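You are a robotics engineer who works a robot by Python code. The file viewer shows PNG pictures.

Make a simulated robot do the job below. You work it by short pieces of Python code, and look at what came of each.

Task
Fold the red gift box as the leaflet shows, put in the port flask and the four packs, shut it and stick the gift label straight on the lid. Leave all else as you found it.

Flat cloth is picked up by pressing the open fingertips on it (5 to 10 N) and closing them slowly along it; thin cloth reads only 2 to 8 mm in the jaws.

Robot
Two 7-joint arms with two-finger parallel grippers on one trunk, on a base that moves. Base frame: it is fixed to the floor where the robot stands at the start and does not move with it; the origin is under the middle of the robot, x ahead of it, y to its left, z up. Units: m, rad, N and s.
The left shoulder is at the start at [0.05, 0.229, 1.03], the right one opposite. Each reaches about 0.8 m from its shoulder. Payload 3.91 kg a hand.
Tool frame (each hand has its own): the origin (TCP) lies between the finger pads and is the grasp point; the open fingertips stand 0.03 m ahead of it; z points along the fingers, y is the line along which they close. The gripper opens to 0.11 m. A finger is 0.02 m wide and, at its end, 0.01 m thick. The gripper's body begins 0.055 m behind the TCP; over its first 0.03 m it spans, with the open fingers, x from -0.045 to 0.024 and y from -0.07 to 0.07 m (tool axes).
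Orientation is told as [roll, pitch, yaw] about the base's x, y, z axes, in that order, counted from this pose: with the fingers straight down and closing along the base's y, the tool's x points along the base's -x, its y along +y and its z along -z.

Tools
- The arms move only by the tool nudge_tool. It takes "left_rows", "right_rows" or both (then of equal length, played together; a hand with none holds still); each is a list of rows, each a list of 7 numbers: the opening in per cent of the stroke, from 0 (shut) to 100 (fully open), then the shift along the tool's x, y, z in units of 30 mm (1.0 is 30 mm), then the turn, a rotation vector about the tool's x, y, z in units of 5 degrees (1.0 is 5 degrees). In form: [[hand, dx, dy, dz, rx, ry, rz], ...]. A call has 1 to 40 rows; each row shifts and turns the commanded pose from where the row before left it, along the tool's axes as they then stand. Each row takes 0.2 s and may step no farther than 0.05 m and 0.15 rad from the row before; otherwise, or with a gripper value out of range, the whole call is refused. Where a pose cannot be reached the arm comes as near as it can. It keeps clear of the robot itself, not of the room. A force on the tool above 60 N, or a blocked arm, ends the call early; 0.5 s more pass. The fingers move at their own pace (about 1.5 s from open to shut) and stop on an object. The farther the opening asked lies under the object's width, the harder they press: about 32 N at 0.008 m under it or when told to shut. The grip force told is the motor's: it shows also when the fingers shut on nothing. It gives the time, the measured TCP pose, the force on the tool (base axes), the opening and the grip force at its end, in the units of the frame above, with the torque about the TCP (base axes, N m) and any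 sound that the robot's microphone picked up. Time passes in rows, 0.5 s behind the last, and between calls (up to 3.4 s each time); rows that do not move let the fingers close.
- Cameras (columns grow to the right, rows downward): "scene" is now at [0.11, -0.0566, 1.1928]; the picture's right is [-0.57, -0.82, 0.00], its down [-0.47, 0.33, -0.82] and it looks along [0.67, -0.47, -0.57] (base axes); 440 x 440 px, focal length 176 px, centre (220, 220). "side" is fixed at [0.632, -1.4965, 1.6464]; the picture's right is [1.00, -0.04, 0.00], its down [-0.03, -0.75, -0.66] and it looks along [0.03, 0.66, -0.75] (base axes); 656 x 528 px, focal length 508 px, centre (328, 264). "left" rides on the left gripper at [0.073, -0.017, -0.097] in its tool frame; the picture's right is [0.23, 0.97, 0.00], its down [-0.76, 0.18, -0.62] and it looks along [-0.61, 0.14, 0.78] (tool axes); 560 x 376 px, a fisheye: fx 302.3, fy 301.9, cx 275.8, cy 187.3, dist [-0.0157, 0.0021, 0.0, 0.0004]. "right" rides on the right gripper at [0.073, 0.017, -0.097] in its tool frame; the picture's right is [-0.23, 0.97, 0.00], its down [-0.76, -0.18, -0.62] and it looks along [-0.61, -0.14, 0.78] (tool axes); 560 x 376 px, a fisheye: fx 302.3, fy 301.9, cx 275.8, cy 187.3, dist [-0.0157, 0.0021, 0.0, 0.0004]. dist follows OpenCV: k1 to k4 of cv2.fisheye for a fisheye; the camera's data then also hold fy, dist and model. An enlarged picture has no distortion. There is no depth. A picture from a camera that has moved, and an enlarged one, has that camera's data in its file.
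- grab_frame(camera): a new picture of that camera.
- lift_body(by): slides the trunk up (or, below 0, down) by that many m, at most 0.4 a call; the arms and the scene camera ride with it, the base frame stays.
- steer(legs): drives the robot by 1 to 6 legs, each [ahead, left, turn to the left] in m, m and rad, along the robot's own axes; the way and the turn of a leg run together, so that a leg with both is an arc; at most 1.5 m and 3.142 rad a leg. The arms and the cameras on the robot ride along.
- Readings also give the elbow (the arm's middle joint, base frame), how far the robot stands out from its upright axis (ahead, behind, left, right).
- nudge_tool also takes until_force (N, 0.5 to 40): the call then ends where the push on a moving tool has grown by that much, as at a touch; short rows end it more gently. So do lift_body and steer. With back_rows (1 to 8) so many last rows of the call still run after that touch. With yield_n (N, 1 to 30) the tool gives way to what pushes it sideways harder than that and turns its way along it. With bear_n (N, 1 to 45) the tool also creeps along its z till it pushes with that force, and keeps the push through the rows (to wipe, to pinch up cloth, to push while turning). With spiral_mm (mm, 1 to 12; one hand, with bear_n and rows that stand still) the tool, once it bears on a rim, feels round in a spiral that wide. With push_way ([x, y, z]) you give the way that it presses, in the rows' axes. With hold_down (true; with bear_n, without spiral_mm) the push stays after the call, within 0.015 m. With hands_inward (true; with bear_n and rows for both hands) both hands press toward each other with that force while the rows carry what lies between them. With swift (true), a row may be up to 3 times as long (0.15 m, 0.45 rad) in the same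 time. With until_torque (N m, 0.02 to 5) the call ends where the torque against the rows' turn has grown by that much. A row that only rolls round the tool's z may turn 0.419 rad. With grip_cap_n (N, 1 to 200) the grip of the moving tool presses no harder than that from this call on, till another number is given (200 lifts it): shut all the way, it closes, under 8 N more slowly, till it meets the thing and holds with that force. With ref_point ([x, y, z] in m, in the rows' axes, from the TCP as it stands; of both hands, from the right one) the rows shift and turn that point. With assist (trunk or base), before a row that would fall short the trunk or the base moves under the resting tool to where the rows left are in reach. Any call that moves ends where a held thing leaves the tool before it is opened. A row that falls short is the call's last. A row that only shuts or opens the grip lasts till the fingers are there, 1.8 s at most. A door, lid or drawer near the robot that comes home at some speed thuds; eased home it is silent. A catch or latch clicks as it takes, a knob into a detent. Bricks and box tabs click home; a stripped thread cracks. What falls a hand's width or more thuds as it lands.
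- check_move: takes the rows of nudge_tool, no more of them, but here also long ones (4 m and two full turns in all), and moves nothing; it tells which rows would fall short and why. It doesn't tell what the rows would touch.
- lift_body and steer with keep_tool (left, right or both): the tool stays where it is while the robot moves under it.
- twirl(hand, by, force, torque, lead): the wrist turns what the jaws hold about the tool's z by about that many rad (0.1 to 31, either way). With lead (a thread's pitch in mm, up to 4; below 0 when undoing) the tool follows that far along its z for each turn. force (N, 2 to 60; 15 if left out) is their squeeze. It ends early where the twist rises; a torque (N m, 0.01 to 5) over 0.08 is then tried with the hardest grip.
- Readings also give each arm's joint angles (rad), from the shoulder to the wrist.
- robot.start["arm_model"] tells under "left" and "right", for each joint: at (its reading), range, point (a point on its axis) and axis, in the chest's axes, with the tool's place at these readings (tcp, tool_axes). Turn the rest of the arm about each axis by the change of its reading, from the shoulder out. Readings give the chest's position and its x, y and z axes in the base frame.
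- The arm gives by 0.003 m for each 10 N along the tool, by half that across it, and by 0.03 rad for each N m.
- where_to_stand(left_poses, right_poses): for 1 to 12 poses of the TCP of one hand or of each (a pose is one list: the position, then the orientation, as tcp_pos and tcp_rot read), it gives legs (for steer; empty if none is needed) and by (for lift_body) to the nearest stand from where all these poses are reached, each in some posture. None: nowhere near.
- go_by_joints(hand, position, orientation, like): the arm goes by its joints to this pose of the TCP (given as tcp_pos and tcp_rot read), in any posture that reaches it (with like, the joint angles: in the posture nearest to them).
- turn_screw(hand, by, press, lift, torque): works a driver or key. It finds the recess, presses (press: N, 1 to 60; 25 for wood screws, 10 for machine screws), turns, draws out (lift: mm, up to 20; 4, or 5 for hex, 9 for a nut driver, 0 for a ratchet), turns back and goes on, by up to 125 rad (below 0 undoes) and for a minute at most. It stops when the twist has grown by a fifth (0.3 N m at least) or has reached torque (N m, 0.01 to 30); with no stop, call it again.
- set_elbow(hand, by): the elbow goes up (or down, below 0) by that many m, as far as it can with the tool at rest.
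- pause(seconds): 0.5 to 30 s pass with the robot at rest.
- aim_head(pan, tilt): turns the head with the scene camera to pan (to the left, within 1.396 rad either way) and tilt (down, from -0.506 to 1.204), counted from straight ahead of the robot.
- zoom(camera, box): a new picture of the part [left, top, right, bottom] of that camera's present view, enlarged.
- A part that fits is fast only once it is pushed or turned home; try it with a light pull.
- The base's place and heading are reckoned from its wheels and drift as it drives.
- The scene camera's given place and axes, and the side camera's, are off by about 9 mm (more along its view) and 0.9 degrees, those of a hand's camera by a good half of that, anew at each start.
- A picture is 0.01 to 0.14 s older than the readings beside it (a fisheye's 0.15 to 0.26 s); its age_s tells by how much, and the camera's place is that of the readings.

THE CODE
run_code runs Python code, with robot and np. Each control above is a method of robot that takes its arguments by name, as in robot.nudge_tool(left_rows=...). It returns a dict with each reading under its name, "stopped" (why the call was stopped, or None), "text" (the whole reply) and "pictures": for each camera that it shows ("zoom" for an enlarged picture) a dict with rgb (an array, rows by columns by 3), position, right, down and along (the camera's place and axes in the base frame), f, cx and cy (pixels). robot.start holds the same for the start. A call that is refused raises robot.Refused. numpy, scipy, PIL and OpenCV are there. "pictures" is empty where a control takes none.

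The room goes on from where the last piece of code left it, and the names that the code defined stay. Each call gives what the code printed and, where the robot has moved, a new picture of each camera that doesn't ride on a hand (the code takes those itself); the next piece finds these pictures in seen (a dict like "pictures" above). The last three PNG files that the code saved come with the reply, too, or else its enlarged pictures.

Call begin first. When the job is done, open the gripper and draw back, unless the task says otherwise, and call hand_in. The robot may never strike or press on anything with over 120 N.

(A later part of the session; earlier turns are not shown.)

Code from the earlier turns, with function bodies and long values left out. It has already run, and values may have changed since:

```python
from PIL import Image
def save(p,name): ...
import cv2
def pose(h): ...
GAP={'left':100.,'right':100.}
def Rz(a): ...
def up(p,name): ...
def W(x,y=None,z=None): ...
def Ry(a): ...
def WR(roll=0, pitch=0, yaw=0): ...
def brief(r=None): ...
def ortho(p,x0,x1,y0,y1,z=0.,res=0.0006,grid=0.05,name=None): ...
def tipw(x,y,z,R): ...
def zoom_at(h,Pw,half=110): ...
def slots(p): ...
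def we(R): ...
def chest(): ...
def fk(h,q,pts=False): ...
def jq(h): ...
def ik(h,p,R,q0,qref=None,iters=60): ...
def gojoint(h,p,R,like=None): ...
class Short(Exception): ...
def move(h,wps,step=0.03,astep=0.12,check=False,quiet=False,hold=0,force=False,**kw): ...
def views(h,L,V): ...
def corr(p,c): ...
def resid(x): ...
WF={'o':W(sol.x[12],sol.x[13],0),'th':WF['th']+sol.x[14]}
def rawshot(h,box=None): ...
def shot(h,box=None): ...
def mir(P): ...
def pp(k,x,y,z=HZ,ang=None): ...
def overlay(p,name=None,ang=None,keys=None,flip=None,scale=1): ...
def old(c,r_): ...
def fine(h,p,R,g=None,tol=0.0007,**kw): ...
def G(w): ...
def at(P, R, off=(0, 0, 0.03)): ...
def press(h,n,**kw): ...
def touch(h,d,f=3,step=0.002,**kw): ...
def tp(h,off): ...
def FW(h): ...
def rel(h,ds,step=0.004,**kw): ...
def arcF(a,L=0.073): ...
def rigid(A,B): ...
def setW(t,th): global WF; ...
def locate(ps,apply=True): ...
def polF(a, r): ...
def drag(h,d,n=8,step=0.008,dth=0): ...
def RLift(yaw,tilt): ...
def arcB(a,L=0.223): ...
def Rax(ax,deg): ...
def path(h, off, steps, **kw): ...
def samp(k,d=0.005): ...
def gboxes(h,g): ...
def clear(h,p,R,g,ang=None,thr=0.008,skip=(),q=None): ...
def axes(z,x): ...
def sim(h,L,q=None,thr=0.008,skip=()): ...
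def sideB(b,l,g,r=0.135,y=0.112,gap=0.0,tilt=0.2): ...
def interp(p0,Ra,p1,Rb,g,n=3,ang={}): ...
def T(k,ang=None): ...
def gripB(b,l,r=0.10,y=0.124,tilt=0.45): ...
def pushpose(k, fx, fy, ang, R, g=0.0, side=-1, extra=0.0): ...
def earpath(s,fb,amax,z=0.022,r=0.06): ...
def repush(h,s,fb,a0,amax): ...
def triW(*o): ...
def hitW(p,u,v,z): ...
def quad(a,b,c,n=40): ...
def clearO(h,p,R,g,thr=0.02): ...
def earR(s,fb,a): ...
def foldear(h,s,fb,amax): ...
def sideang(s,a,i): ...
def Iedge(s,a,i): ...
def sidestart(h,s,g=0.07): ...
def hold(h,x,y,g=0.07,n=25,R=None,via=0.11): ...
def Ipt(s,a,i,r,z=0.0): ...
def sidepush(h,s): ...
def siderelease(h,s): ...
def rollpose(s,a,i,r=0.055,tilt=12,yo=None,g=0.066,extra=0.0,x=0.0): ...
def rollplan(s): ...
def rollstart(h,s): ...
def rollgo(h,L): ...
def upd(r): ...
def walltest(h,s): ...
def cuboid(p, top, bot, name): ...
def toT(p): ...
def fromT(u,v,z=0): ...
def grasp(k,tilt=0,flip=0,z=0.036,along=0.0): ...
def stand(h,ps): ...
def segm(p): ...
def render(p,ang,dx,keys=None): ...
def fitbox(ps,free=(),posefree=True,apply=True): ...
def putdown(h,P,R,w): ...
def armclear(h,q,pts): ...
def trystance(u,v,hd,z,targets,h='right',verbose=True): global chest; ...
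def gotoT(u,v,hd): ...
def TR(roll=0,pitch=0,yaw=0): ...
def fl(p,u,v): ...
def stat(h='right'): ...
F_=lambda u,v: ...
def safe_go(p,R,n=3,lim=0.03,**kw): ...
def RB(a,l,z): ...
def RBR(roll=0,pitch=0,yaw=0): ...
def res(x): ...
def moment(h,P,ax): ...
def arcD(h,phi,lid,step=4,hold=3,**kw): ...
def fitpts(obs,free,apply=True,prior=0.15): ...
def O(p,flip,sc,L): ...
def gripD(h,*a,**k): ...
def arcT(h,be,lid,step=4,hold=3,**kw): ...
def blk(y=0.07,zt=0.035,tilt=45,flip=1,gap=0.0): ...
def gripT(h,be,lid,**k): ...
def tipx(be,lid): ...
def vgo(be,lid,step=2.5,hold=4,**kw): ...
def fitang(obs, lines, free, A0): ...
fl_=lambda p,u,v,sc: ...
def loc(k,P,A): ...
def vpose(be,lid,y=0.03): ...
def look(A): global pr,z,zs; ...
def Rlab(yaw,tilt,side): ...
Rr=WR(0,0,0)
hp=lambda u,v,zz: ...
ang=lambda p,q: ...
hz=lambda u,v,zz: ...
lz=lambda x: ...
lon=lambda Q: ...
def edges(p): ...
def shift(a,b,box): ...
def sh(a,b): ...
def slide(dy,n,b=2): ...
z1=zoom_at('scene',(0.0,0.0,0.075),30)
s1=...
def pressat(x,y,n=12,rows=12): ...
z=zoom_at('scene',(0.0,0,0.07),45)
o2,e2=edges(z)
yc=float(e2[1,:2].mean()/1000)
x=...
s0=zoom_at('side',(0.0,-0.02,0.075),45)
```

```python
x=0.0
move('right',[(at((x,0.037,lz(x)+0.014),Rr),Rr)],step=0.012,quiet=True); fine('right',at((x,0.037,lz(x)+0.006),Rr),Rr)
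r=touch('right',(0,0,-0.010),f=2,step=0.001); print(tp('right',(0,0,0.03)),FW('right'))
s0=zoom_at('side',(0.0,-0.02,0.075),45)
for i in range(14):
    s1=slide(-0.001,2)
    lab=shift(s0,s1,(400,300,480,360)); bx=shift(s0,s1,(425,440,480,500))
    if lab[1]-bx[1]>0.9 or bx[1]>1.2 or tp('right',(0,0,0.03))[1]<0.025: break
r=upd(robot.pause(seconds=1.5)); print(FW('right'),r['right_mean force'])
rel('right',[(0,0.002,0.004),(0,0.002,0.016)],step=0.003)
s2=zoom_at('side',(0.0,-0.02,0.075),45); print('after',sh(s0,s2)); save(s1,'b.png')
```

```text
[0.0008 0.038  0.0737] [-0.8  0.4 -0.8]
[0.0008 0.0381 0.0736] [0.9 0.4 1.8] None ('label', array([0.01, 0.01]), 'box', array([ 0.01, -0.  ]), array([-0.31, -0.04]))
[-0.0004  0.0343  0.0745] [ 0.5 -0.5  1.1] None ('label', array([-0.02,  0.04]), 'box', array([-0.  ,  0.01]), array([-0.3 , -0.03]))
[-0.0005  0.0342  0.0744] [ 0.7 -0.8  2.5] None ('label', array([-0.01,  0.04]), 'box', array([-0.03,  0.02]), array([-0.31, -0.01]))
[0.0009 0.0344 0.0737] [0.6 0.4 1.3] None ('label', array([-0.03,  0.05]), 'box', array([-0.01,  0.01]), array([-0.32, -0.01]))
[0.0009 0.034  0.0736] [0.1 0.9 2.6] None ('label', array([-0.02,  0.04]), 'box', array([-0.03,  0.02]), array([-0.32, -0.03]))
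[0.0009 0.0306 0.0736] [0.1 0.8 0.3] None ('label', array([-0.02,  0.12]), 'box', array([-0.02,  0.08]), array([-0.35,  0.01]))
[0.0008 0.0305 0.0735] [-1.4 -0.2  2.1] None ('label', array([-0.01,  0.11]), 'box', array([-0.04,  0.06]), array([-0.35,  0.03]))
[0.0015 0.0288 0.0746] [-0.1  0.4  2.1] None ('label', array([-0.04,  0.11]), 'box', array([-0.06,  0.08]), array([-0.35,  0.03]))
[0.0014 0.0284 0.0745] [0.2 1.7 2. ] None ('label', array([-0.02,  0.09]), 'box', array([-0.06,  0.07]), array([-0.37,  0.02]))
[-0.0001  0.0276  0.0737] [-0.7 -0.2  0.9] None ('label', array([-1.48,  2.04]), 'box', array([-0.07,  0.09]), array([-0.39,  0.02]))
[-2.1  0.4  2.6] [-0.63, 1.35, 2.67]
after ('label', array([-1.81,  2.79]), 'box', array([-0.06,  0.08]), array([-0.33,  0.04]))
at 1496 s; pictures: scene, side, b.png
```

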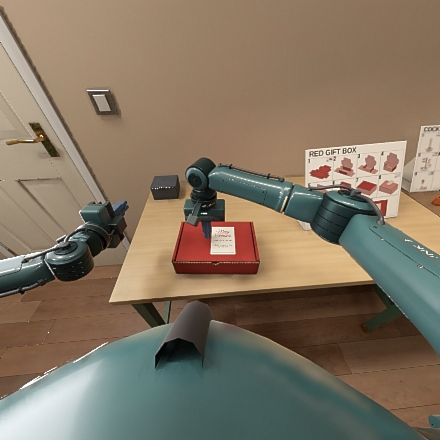

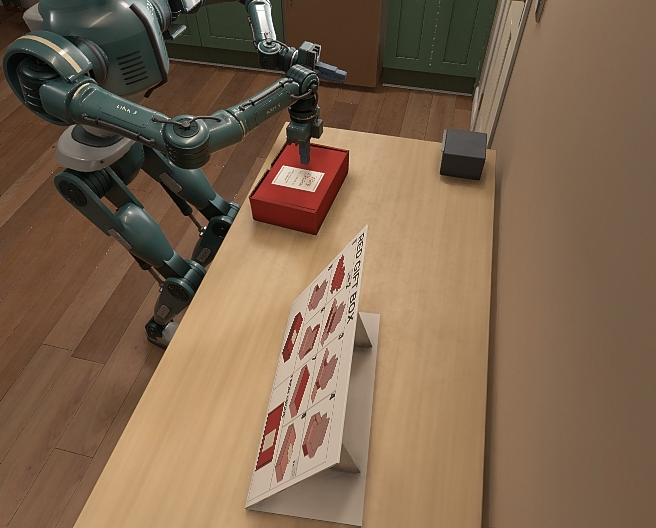

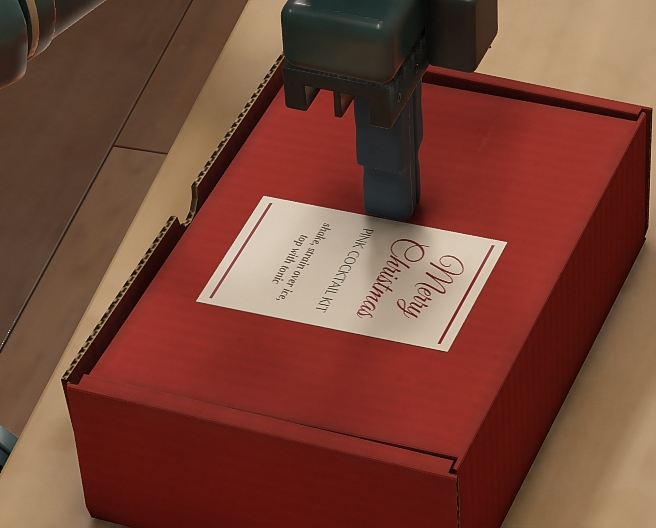

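```python
rel('right',[(0,0,0.02),(0.0,-0.22,0.10)],step=0.02,hold=2)
z=zoom_at('scene',(0.0,0,0.07),45); o2,e2=edges(z); print(e2.round(2))
yc=float(e2[1,:2].mean()/1000)
move('right',[(at((0,yc,0.11),Rr),Rr)],step=0.02,quiet=True)
pressat(0,yc,15,14)
Rq=WR(0,0,-0.15)
move('right',[(at((0,yc,0.095),Rq),Rq,G(0.086))],quiet=True,hold=6); fine('right',at((0,yc,lz(0)+0.006),Rq),Rq)
r=touch('right',(0,0,-0.010),f=2.5,step=0.001)
r=upd(robot.nudge_tool(right_rows=[[GAP['right'],0,0,0,0,0,0]]*5,bear_n=3)); print(tp('right',(0,0,0.03)),FW('right'))
p=shot('right',[130,0,430,300]); up(p,'a.png')
s0=zoom_at('side',(0.0,-0.02,0.075),45); save(s0,'b.png')
z1=zoom_at('scene',(0.0,-0.02,0.075),30); save(z1,'c.png')
```

```text
[[  18.59  -57.59  119.2  -115.67  -21.27]
 [  18.77  -57.37  119.59 -115.34  -21.43]
 [  18.99  -57.17  119.97 -115.11  -21.52]]
[ 0.0004 -0.0189  0.0746] [-2.1 -1.  14.9] None
[ 0.0019 -0.0175  0.0739] [-0.1 -0.5  2.2]
at 1516 s; pictures: scene, side, a.png, b.png, c.png
```

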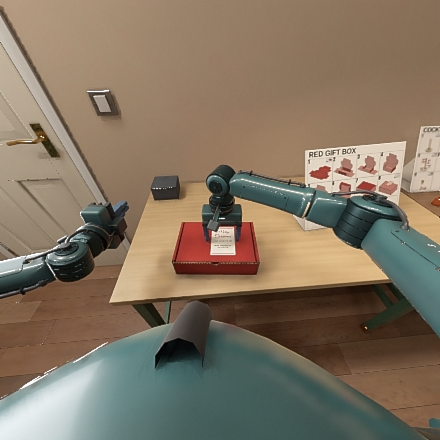

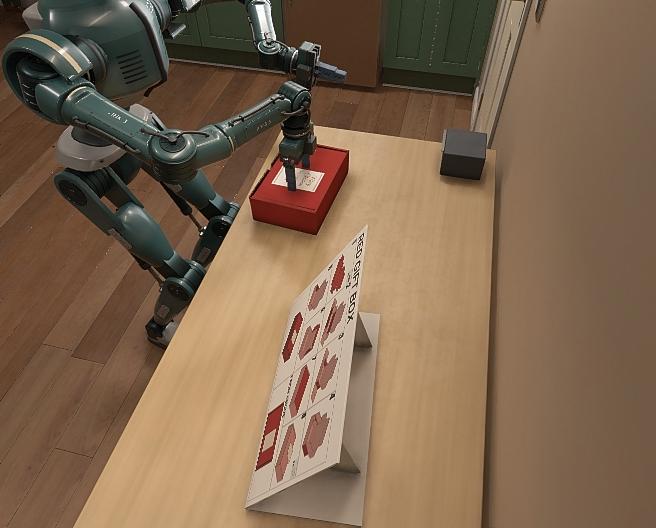

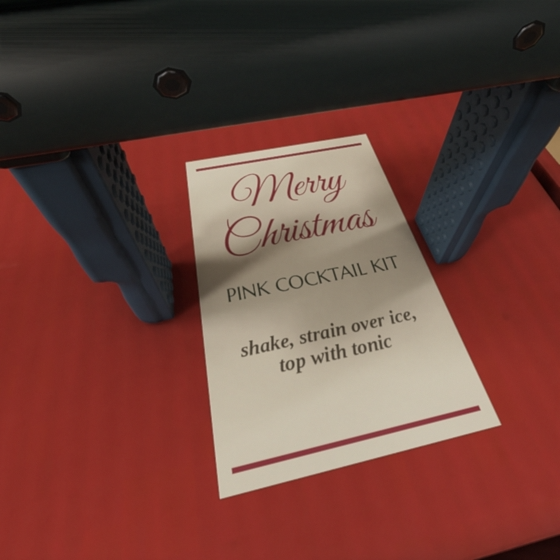

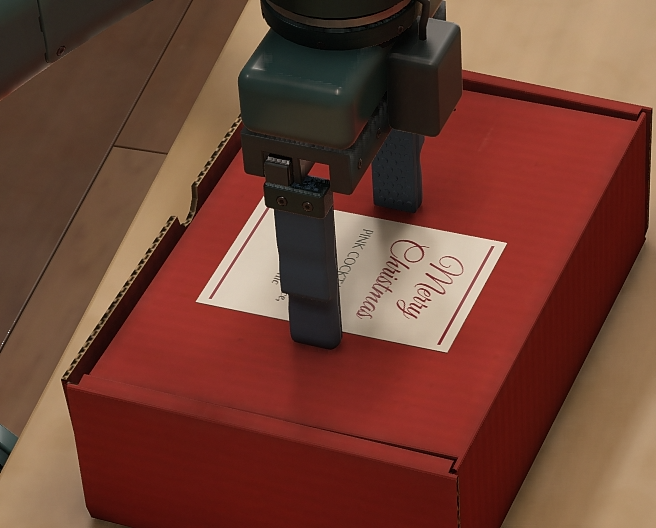

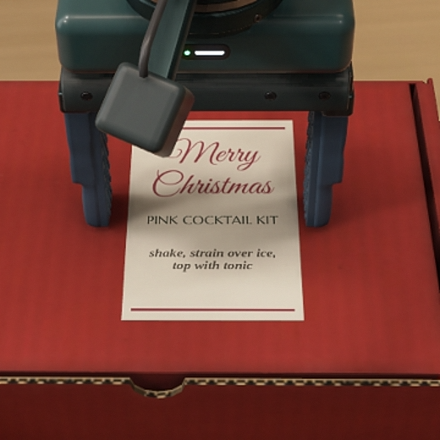

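```python
rows=[[GAP['right'],0,-0.001/0.03,0,0,0,0]]*2+[[GAP['right'],0,0,0,0,0,0]]*3
r=upd(robot.nudge_tool(right_rows=rows,bear_n=3)); print(tp('right',(0,0,0.03)),FW('right'))
rows=[[G(0.068),0,0,0,0,0,0]]*8; GAP['right']=G(0.068)
r=upd(robot.nudge_tool(right_rows=rows,bear_n=3,grip_cap_n=10)); print(tp('right',(0,0,0.03)),FW('right'),r['right_finger_gap'],r['right_finger_force'])
s1=zoom_at('side',(0.0,-0.02,0.075),45); save(s1,'b.png'); print(sh(s0,s1))
p=shot('right',[130,0,430,300]); up(p,'a.png')
```

```text
[ 0.0013 -0.0188  0.0741] [-0.4  2.3  4.1]
[ 0.0023 -0.0193  0.073 ] [0.5 0.8 2.6] 0.0753 8.2
('label', array([ 0.12, -0.16]), 'box', array([ 0.14, -0.36]), array([-0.12, -0.28]))
at 1520 s; pictures: scene, side, b.png, a.png
```

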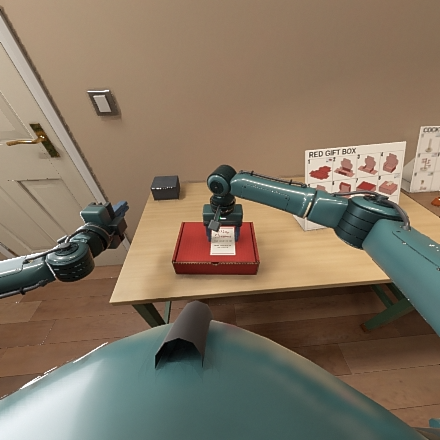

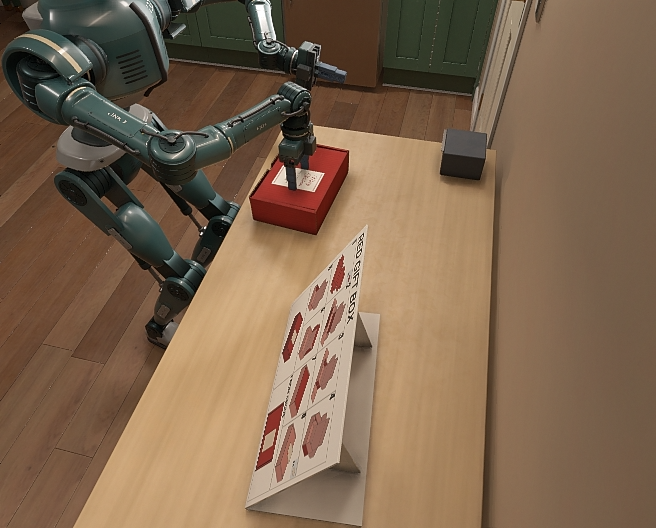

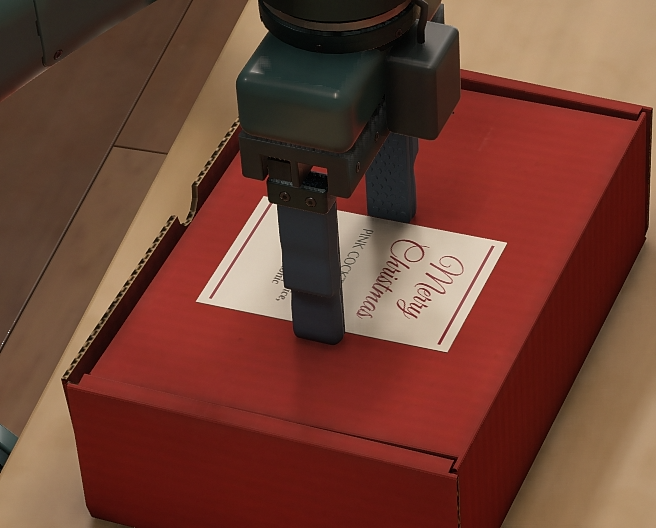

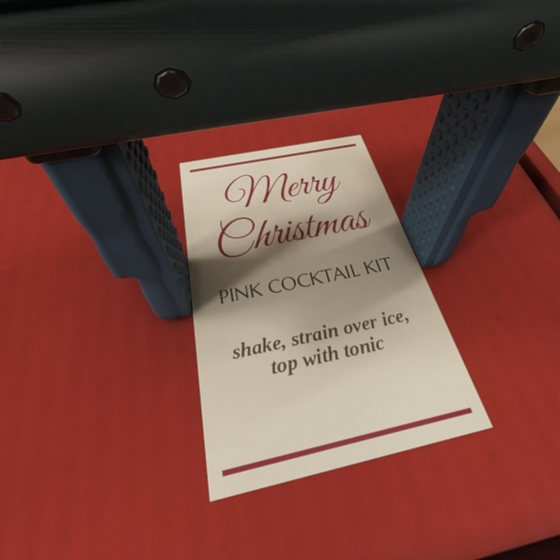

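```python
s0=s1
for i in range(4):
    r=upd(robot.nudge_tool(right_rows=[[GAP['right'],0,0,-0.0005/0.03,0,0,0]]*2+[[GAP['right'],0,0,0,0,0,0]]*4))
    s1=zoom_at('side',(0.0,-0.02,0.075),45)
    print(tp('right',(0,0,0.03)),(Rz(WF['th']).T@r['right_mean force']).round(2),r['right_finger_gap'],r['right_finger_force'],r['stopped'],'label far',shift(s0,s1,(400,300,480,360)),'near',shift(s0,s1,(190,270,250,320)),'lid edge',shift(s0,s1,(120,270,165,320)))
    if r['stopped'] or r['right_finger_gap']<0.072: break
save(s1,'b.png'); save(s0,'a.png')
```

```text
[ 0.0023 -0.0193  0.073 ] [0.06 0.33 2.72] 0.0753 8.5 None label far [ 0.02 -0.  ] near [0.02 0.01] lid edge [-0.11  0.23]
[ 0.0022 -0.0193  0.073 ] [-0.24  0.47  0.39] 0.0753 8.4 None label far [-0.08 -0.03] near [ 0.04 -0.14] lid edge [-0.09  0.17]
[ 0.0012 -0.0196  0.0755] [-0.28  0.45  0.34] 0.0696 0.0 stopped in row 4 (right hand): the held thing left the tool; the commanded pose is now the measured one label far [-0.01 -0.06] near [ 0.05 -0.05] lid edge [-0.12  0.19]
at 1523 s; pictures: scene, side, b.png, a.png
```

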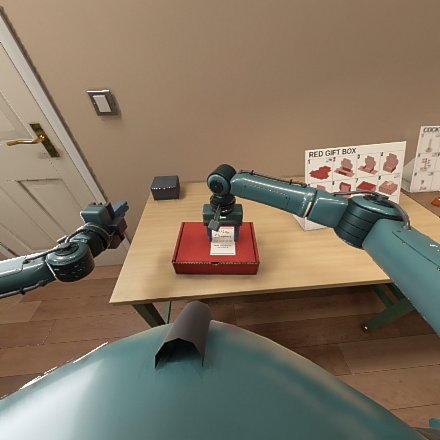

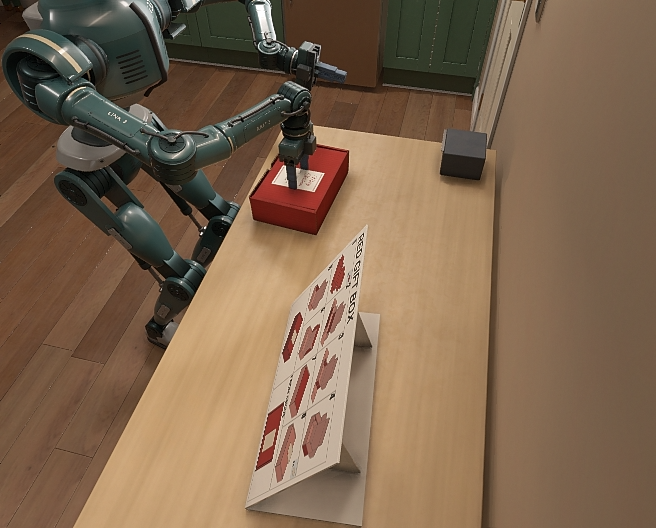

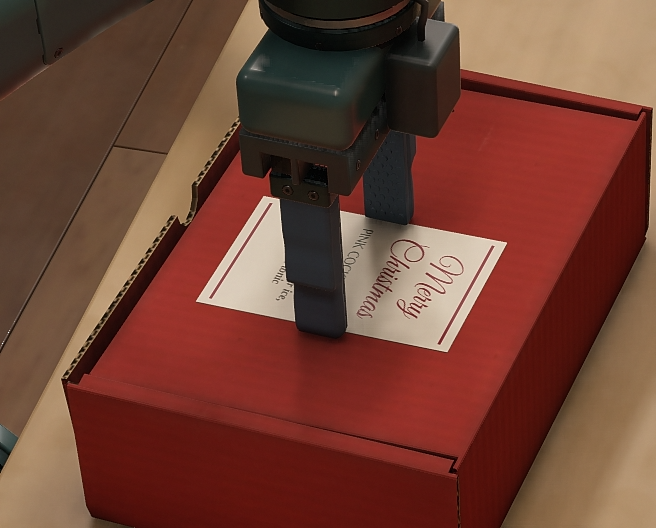

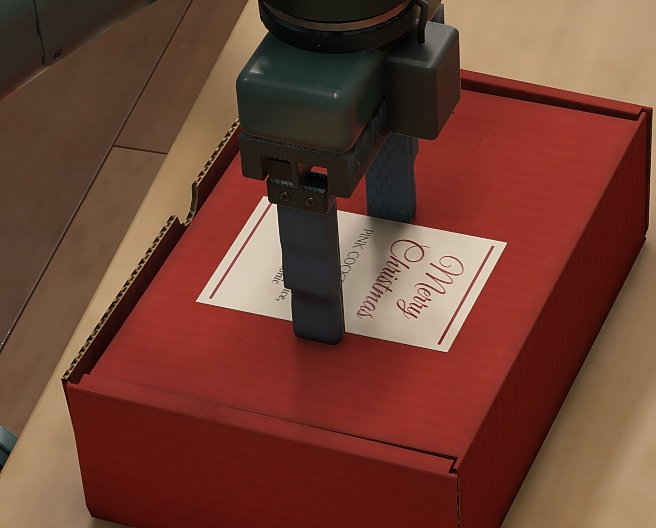

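```python
rel('right',[(0,0,0.008)],step=0.003)
move('right',[(None,None,G(0.086))],quiet=True,hold=4); fine('right',at((0,yc-0.0008,lz(0)+0.005),Rq),Rq)
r=touch('right',(0,0,-0.009),f=2.5,step=0.001)
r=upd(robot.nudge_tool(right_rows=[[GAP['right'],0,0,0,0,0,0]]*5,bear_n=3)); print(tp('right',(0,0,0.03)),FW('right'))
sA=zoom_at('side',(0.0,-0.02,0.075),45)
GAP['right']=G(0.068)
r=upd(robot.nudge_tool(right_rows=[[GAP['right'],0,0,0,0,0,0]]*8,bear_n=2,grip_cap_n=10)); 
def rep(r):
    s1=zoom_at('side',(0.0,-0.02,0.075),45)
    print(tp('right',(0,0,0.03)),(Rz(WF['th']).T@r.get('right_mean force',r['right_force'])).round(2),r['right_finger_gap'],r['right_finger_force'],r['stopped'],sh(sA,s1)[:4]); return s1
rep(r)
still=[[GAP['right'],0,0,0,0,0,0]]
r=upd(robot.nudge_tool(right_rows=still*5)); rep(r)
if r['right_mean force'][2]>1.5:
    r=upd(robot.nudge_tool(right_rows=[[GAP['right'],0,0,-0.0005/0.03,0,0,0]]+still*4)); rep(r)
for i in range(6):
    if r['right_finger_gap']<0.073: break
    r=upd(robot.nudge_tool(right_rows=[[GAP['right'],0,0.0007/0.03,0,0,0,0]]+still*4)); s1=rep(r)
    if shift(sA,s1,(400,300,480,360))[1]<-2.2: break
```

```text
[-0.0006 -0.0205  0.0745] [-1.1 -0.8  4.4]
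[-0.0006 -0.0205  0.0745] [-0.15  0.11  2.12] 0.0753 8.4 None ('label', array([ 0.23, -0.4 ]), 'box', array([ 0.28, -0.49]))
[-0.0006 -0.0205  0.0745] [ 0.13 -0.05  2.51] 0.0753 9.1 None ('label', array([ 0.22, -0.42]), 'box', array([ 0.25, -0.51]))
[-0.0006 -0.0205  0.0745] [0.08 0.22 0.45] 0.0753 9.0 None ('label', array([ 0.23, -0.45]), 'box', array([ 0.25, -0.5 ]))
[-0.002  -0.0204  0.0741] [ 0.48 -2.29  0.6 ] 0.0753 8.7 None ('label', array([ 0.3 , -0.57]), 'box', array([ 0.23, -0.51]))
[-0.0019 -0.0159  0.0748] [ 0.01 -0.83  2.41] 0.0679 0.8 stopped in row 4 (right hand): the held thing left the tool; the commanded pose is now the measured one ('label', array([-0.09,  0.12]), 'box', array([ 0.02, -0.11]))
at 1538 s; pictures: scene, side, 2581_zoom.png, 2584_zoom.png, 2587_zoom.png
```

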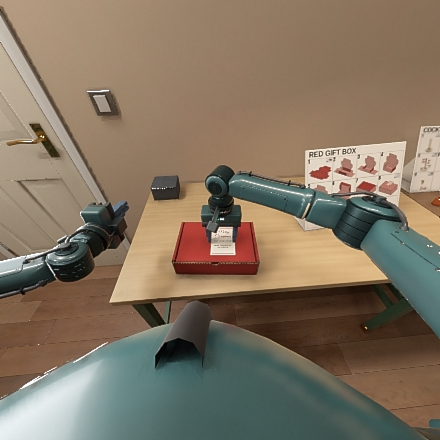

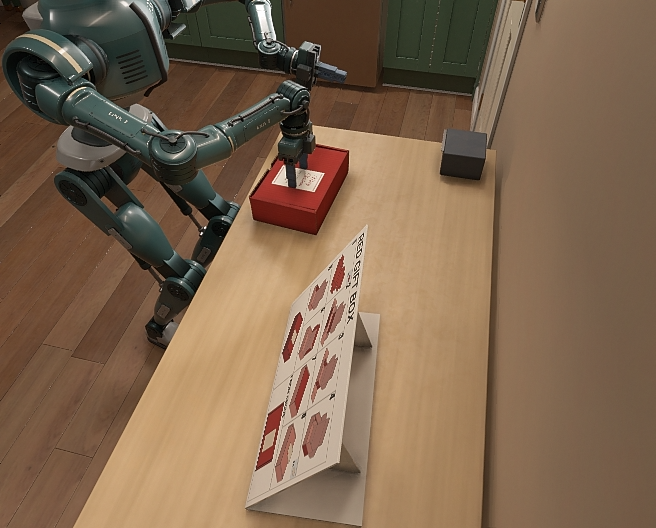

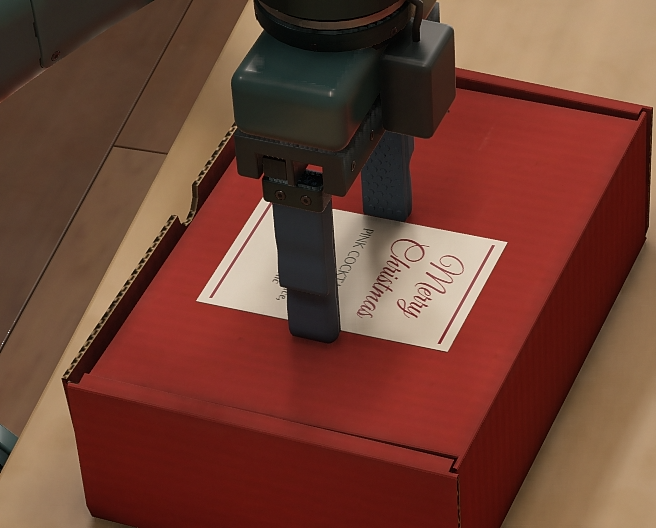

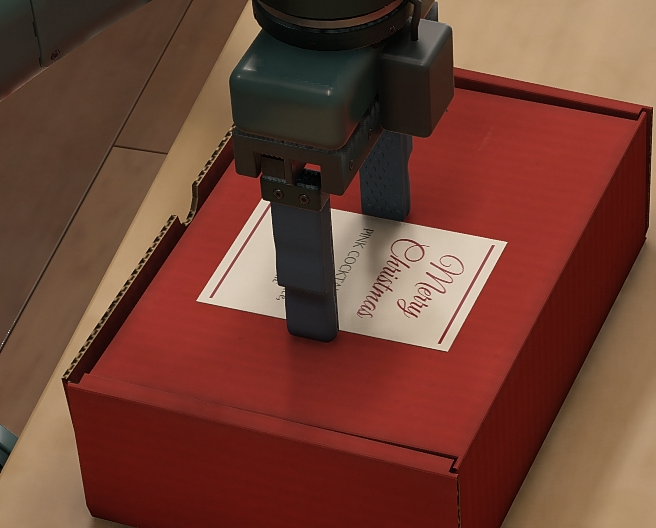

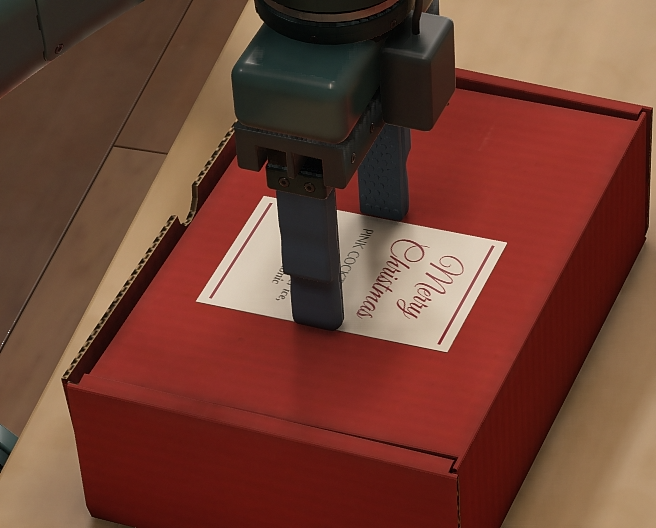

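```python
rel('right',[(0,0,0.004),(0,0,0.016)],step=0.003)
move('right',[(None,None,G(0.036))],quiet=True,hold=5,grip_cap_n=200)
for x in(0.04,-0.04,0.0): pressat(x,yc,11,12)
rel('right',[(0,0,0.04)],step=0.02)
move('right',[(W(-0.06,-0.24,0.26),WR(0,0,0),100)],quiet=True,hold=6)
p_,R_=pose('left'); move('left',[(p_+[0,0,0.05],R_,100)],quiet=True,hold=8)
r=upd(robot.pause(seconds=10)); brief(r)
z=zoom_at('scene',(0.0,0,0.07),48); o2,e2=edges(z); print(e2.round(2))
Image.fromarray(cv2.resize(z['rgb'],None,fx=2,fy=2,interpolation=cv2.INTER_CUBIC)).save('c.png')
Image.fromarray(o2).save('a.png')
zs=zoom_at('side',(0.0,0.0,0.05),60); save(zs,'b.png')
```

```text
[ 0.0426 -0.0207  0.0763] [ 0.6 -0.4 10.8] None
[-0.0395 -0.0198  0.0732] [-1.7 -1.7 12.3] None
[ 0.0002 -0.0189  0.0752] [-0.8 -1.7 10.3] None
t 1585.8 stop: None chest [0.1341, -0.3, 1.1274] 
  l tcp [-0.0009  0.2707  0.2513] tip [0.0288 0.2707 0.2469] rpy [ 81.5  -0.2 -90. ] F [-0.   0.3  1.4] gap 0.1098 0.1
  r tcp [-0.0608 -0.2395  0.2587] tip [-0.0608 -0.2396  0.2287] rpy [-0.2  0.  -0. ] F [-0.   0.3 -0.1] gap 0.1101 0.1
  >> stops so far: 1
[[  18.84  -57.3   119.52 -115.39  -21.29]
 [  19.15  -57.06  119.91 -115.15  -21.33]
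 [  19.4   -56.94  120.3  -114.8   -21.52]]
at 1586 s; pictures: scene, side, c.png, a.png, b.png
```

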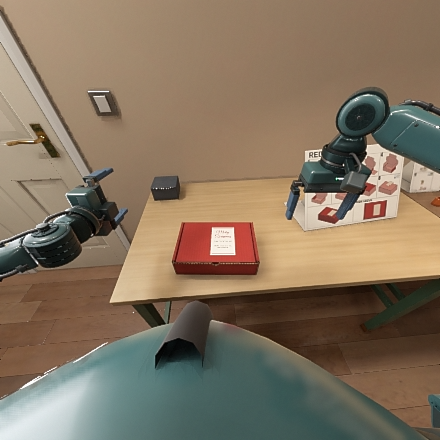

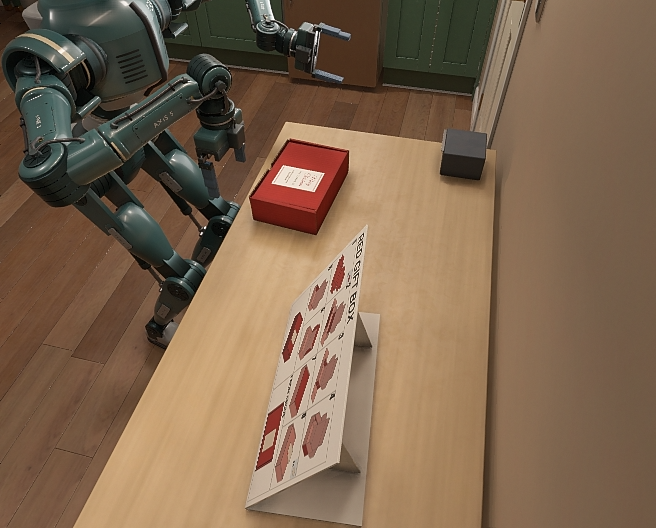

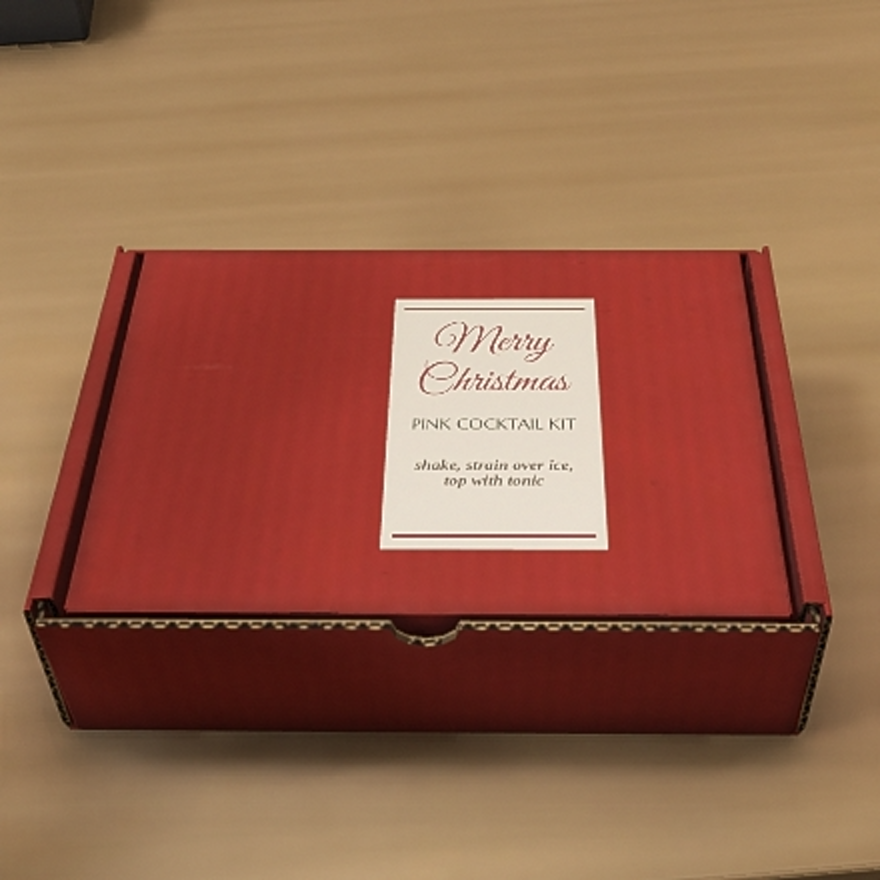

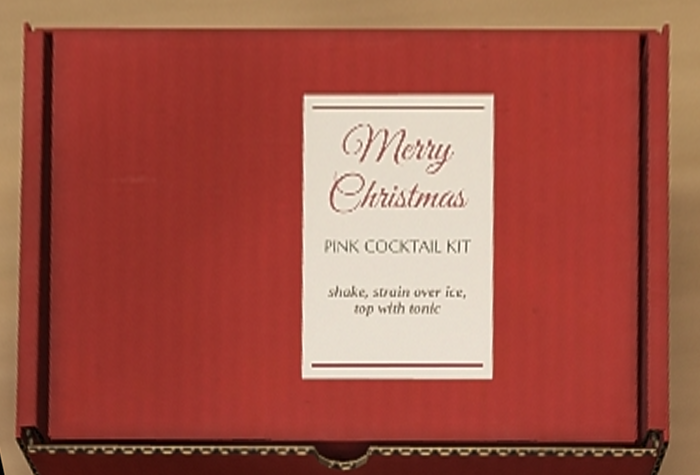

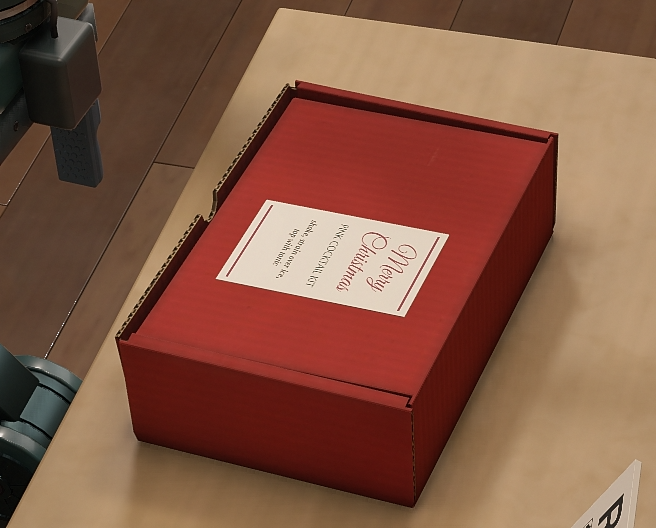

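```python
r=upd(robot.steer(legs=[[-0.12,0,0]])); brief(r)
a=robot.start['pictures']['side']['rgb']; b=robot.grab_frame(camera='side')['pictures']['side']['rgb']
Image.fromarray(np.vstack([a[80:],b[80:]])).save('a.png')
A_={'rgb':a};B_={'rgb':b}
print('dispenser',shift(A_,B_,(440,160,495,185)),'leaflet',shift(A_,B_,(250,400,380,520)))
```

```text
t 1587.3 stop: None chest [0.0237, -0.2595, 1.1281] 
  l tcp [-0.1176  0.2697  0.2513] tip [-0.0879  0.2696  0.247 ] rpy [ 81.8  -0.2 -90.1] F [0.  0.4 0. ] gap 0.1098 0.1
  r tcp [-0.1794 -0.2403  0.2584] tip [-0.1794 -0.2403  0.2284] rpy [-0.1  0.1 -0.1] F [-0.2  0.9  0.5] gap 0.1101 0.0
  >> stops so far: 1
dispenser [ 0.54 -0.13] leaflet [-0.03  0.02]
at 1587 s; pictures: scene, side, a.png
```

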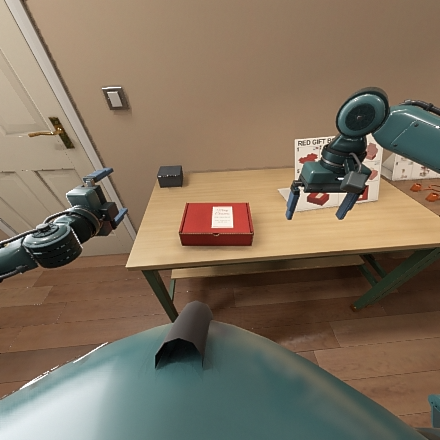

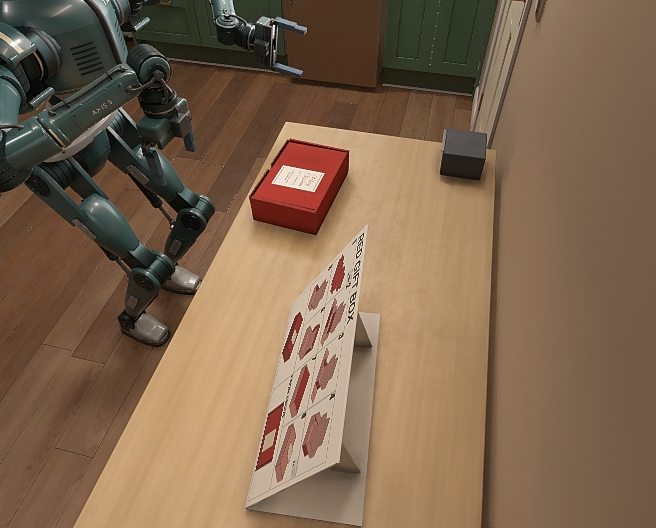

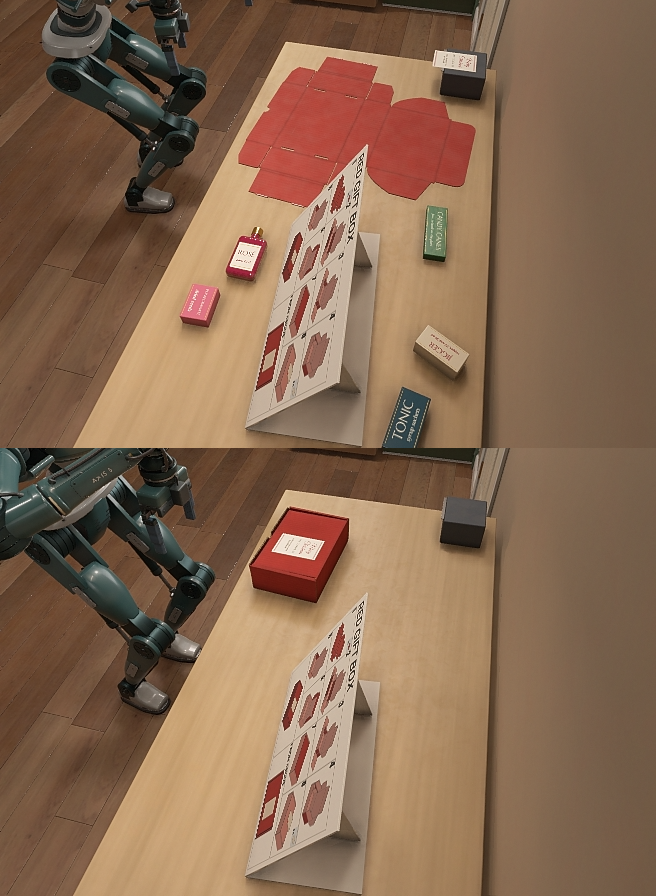

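Request:
hand_in()

```text
Handed in.
```

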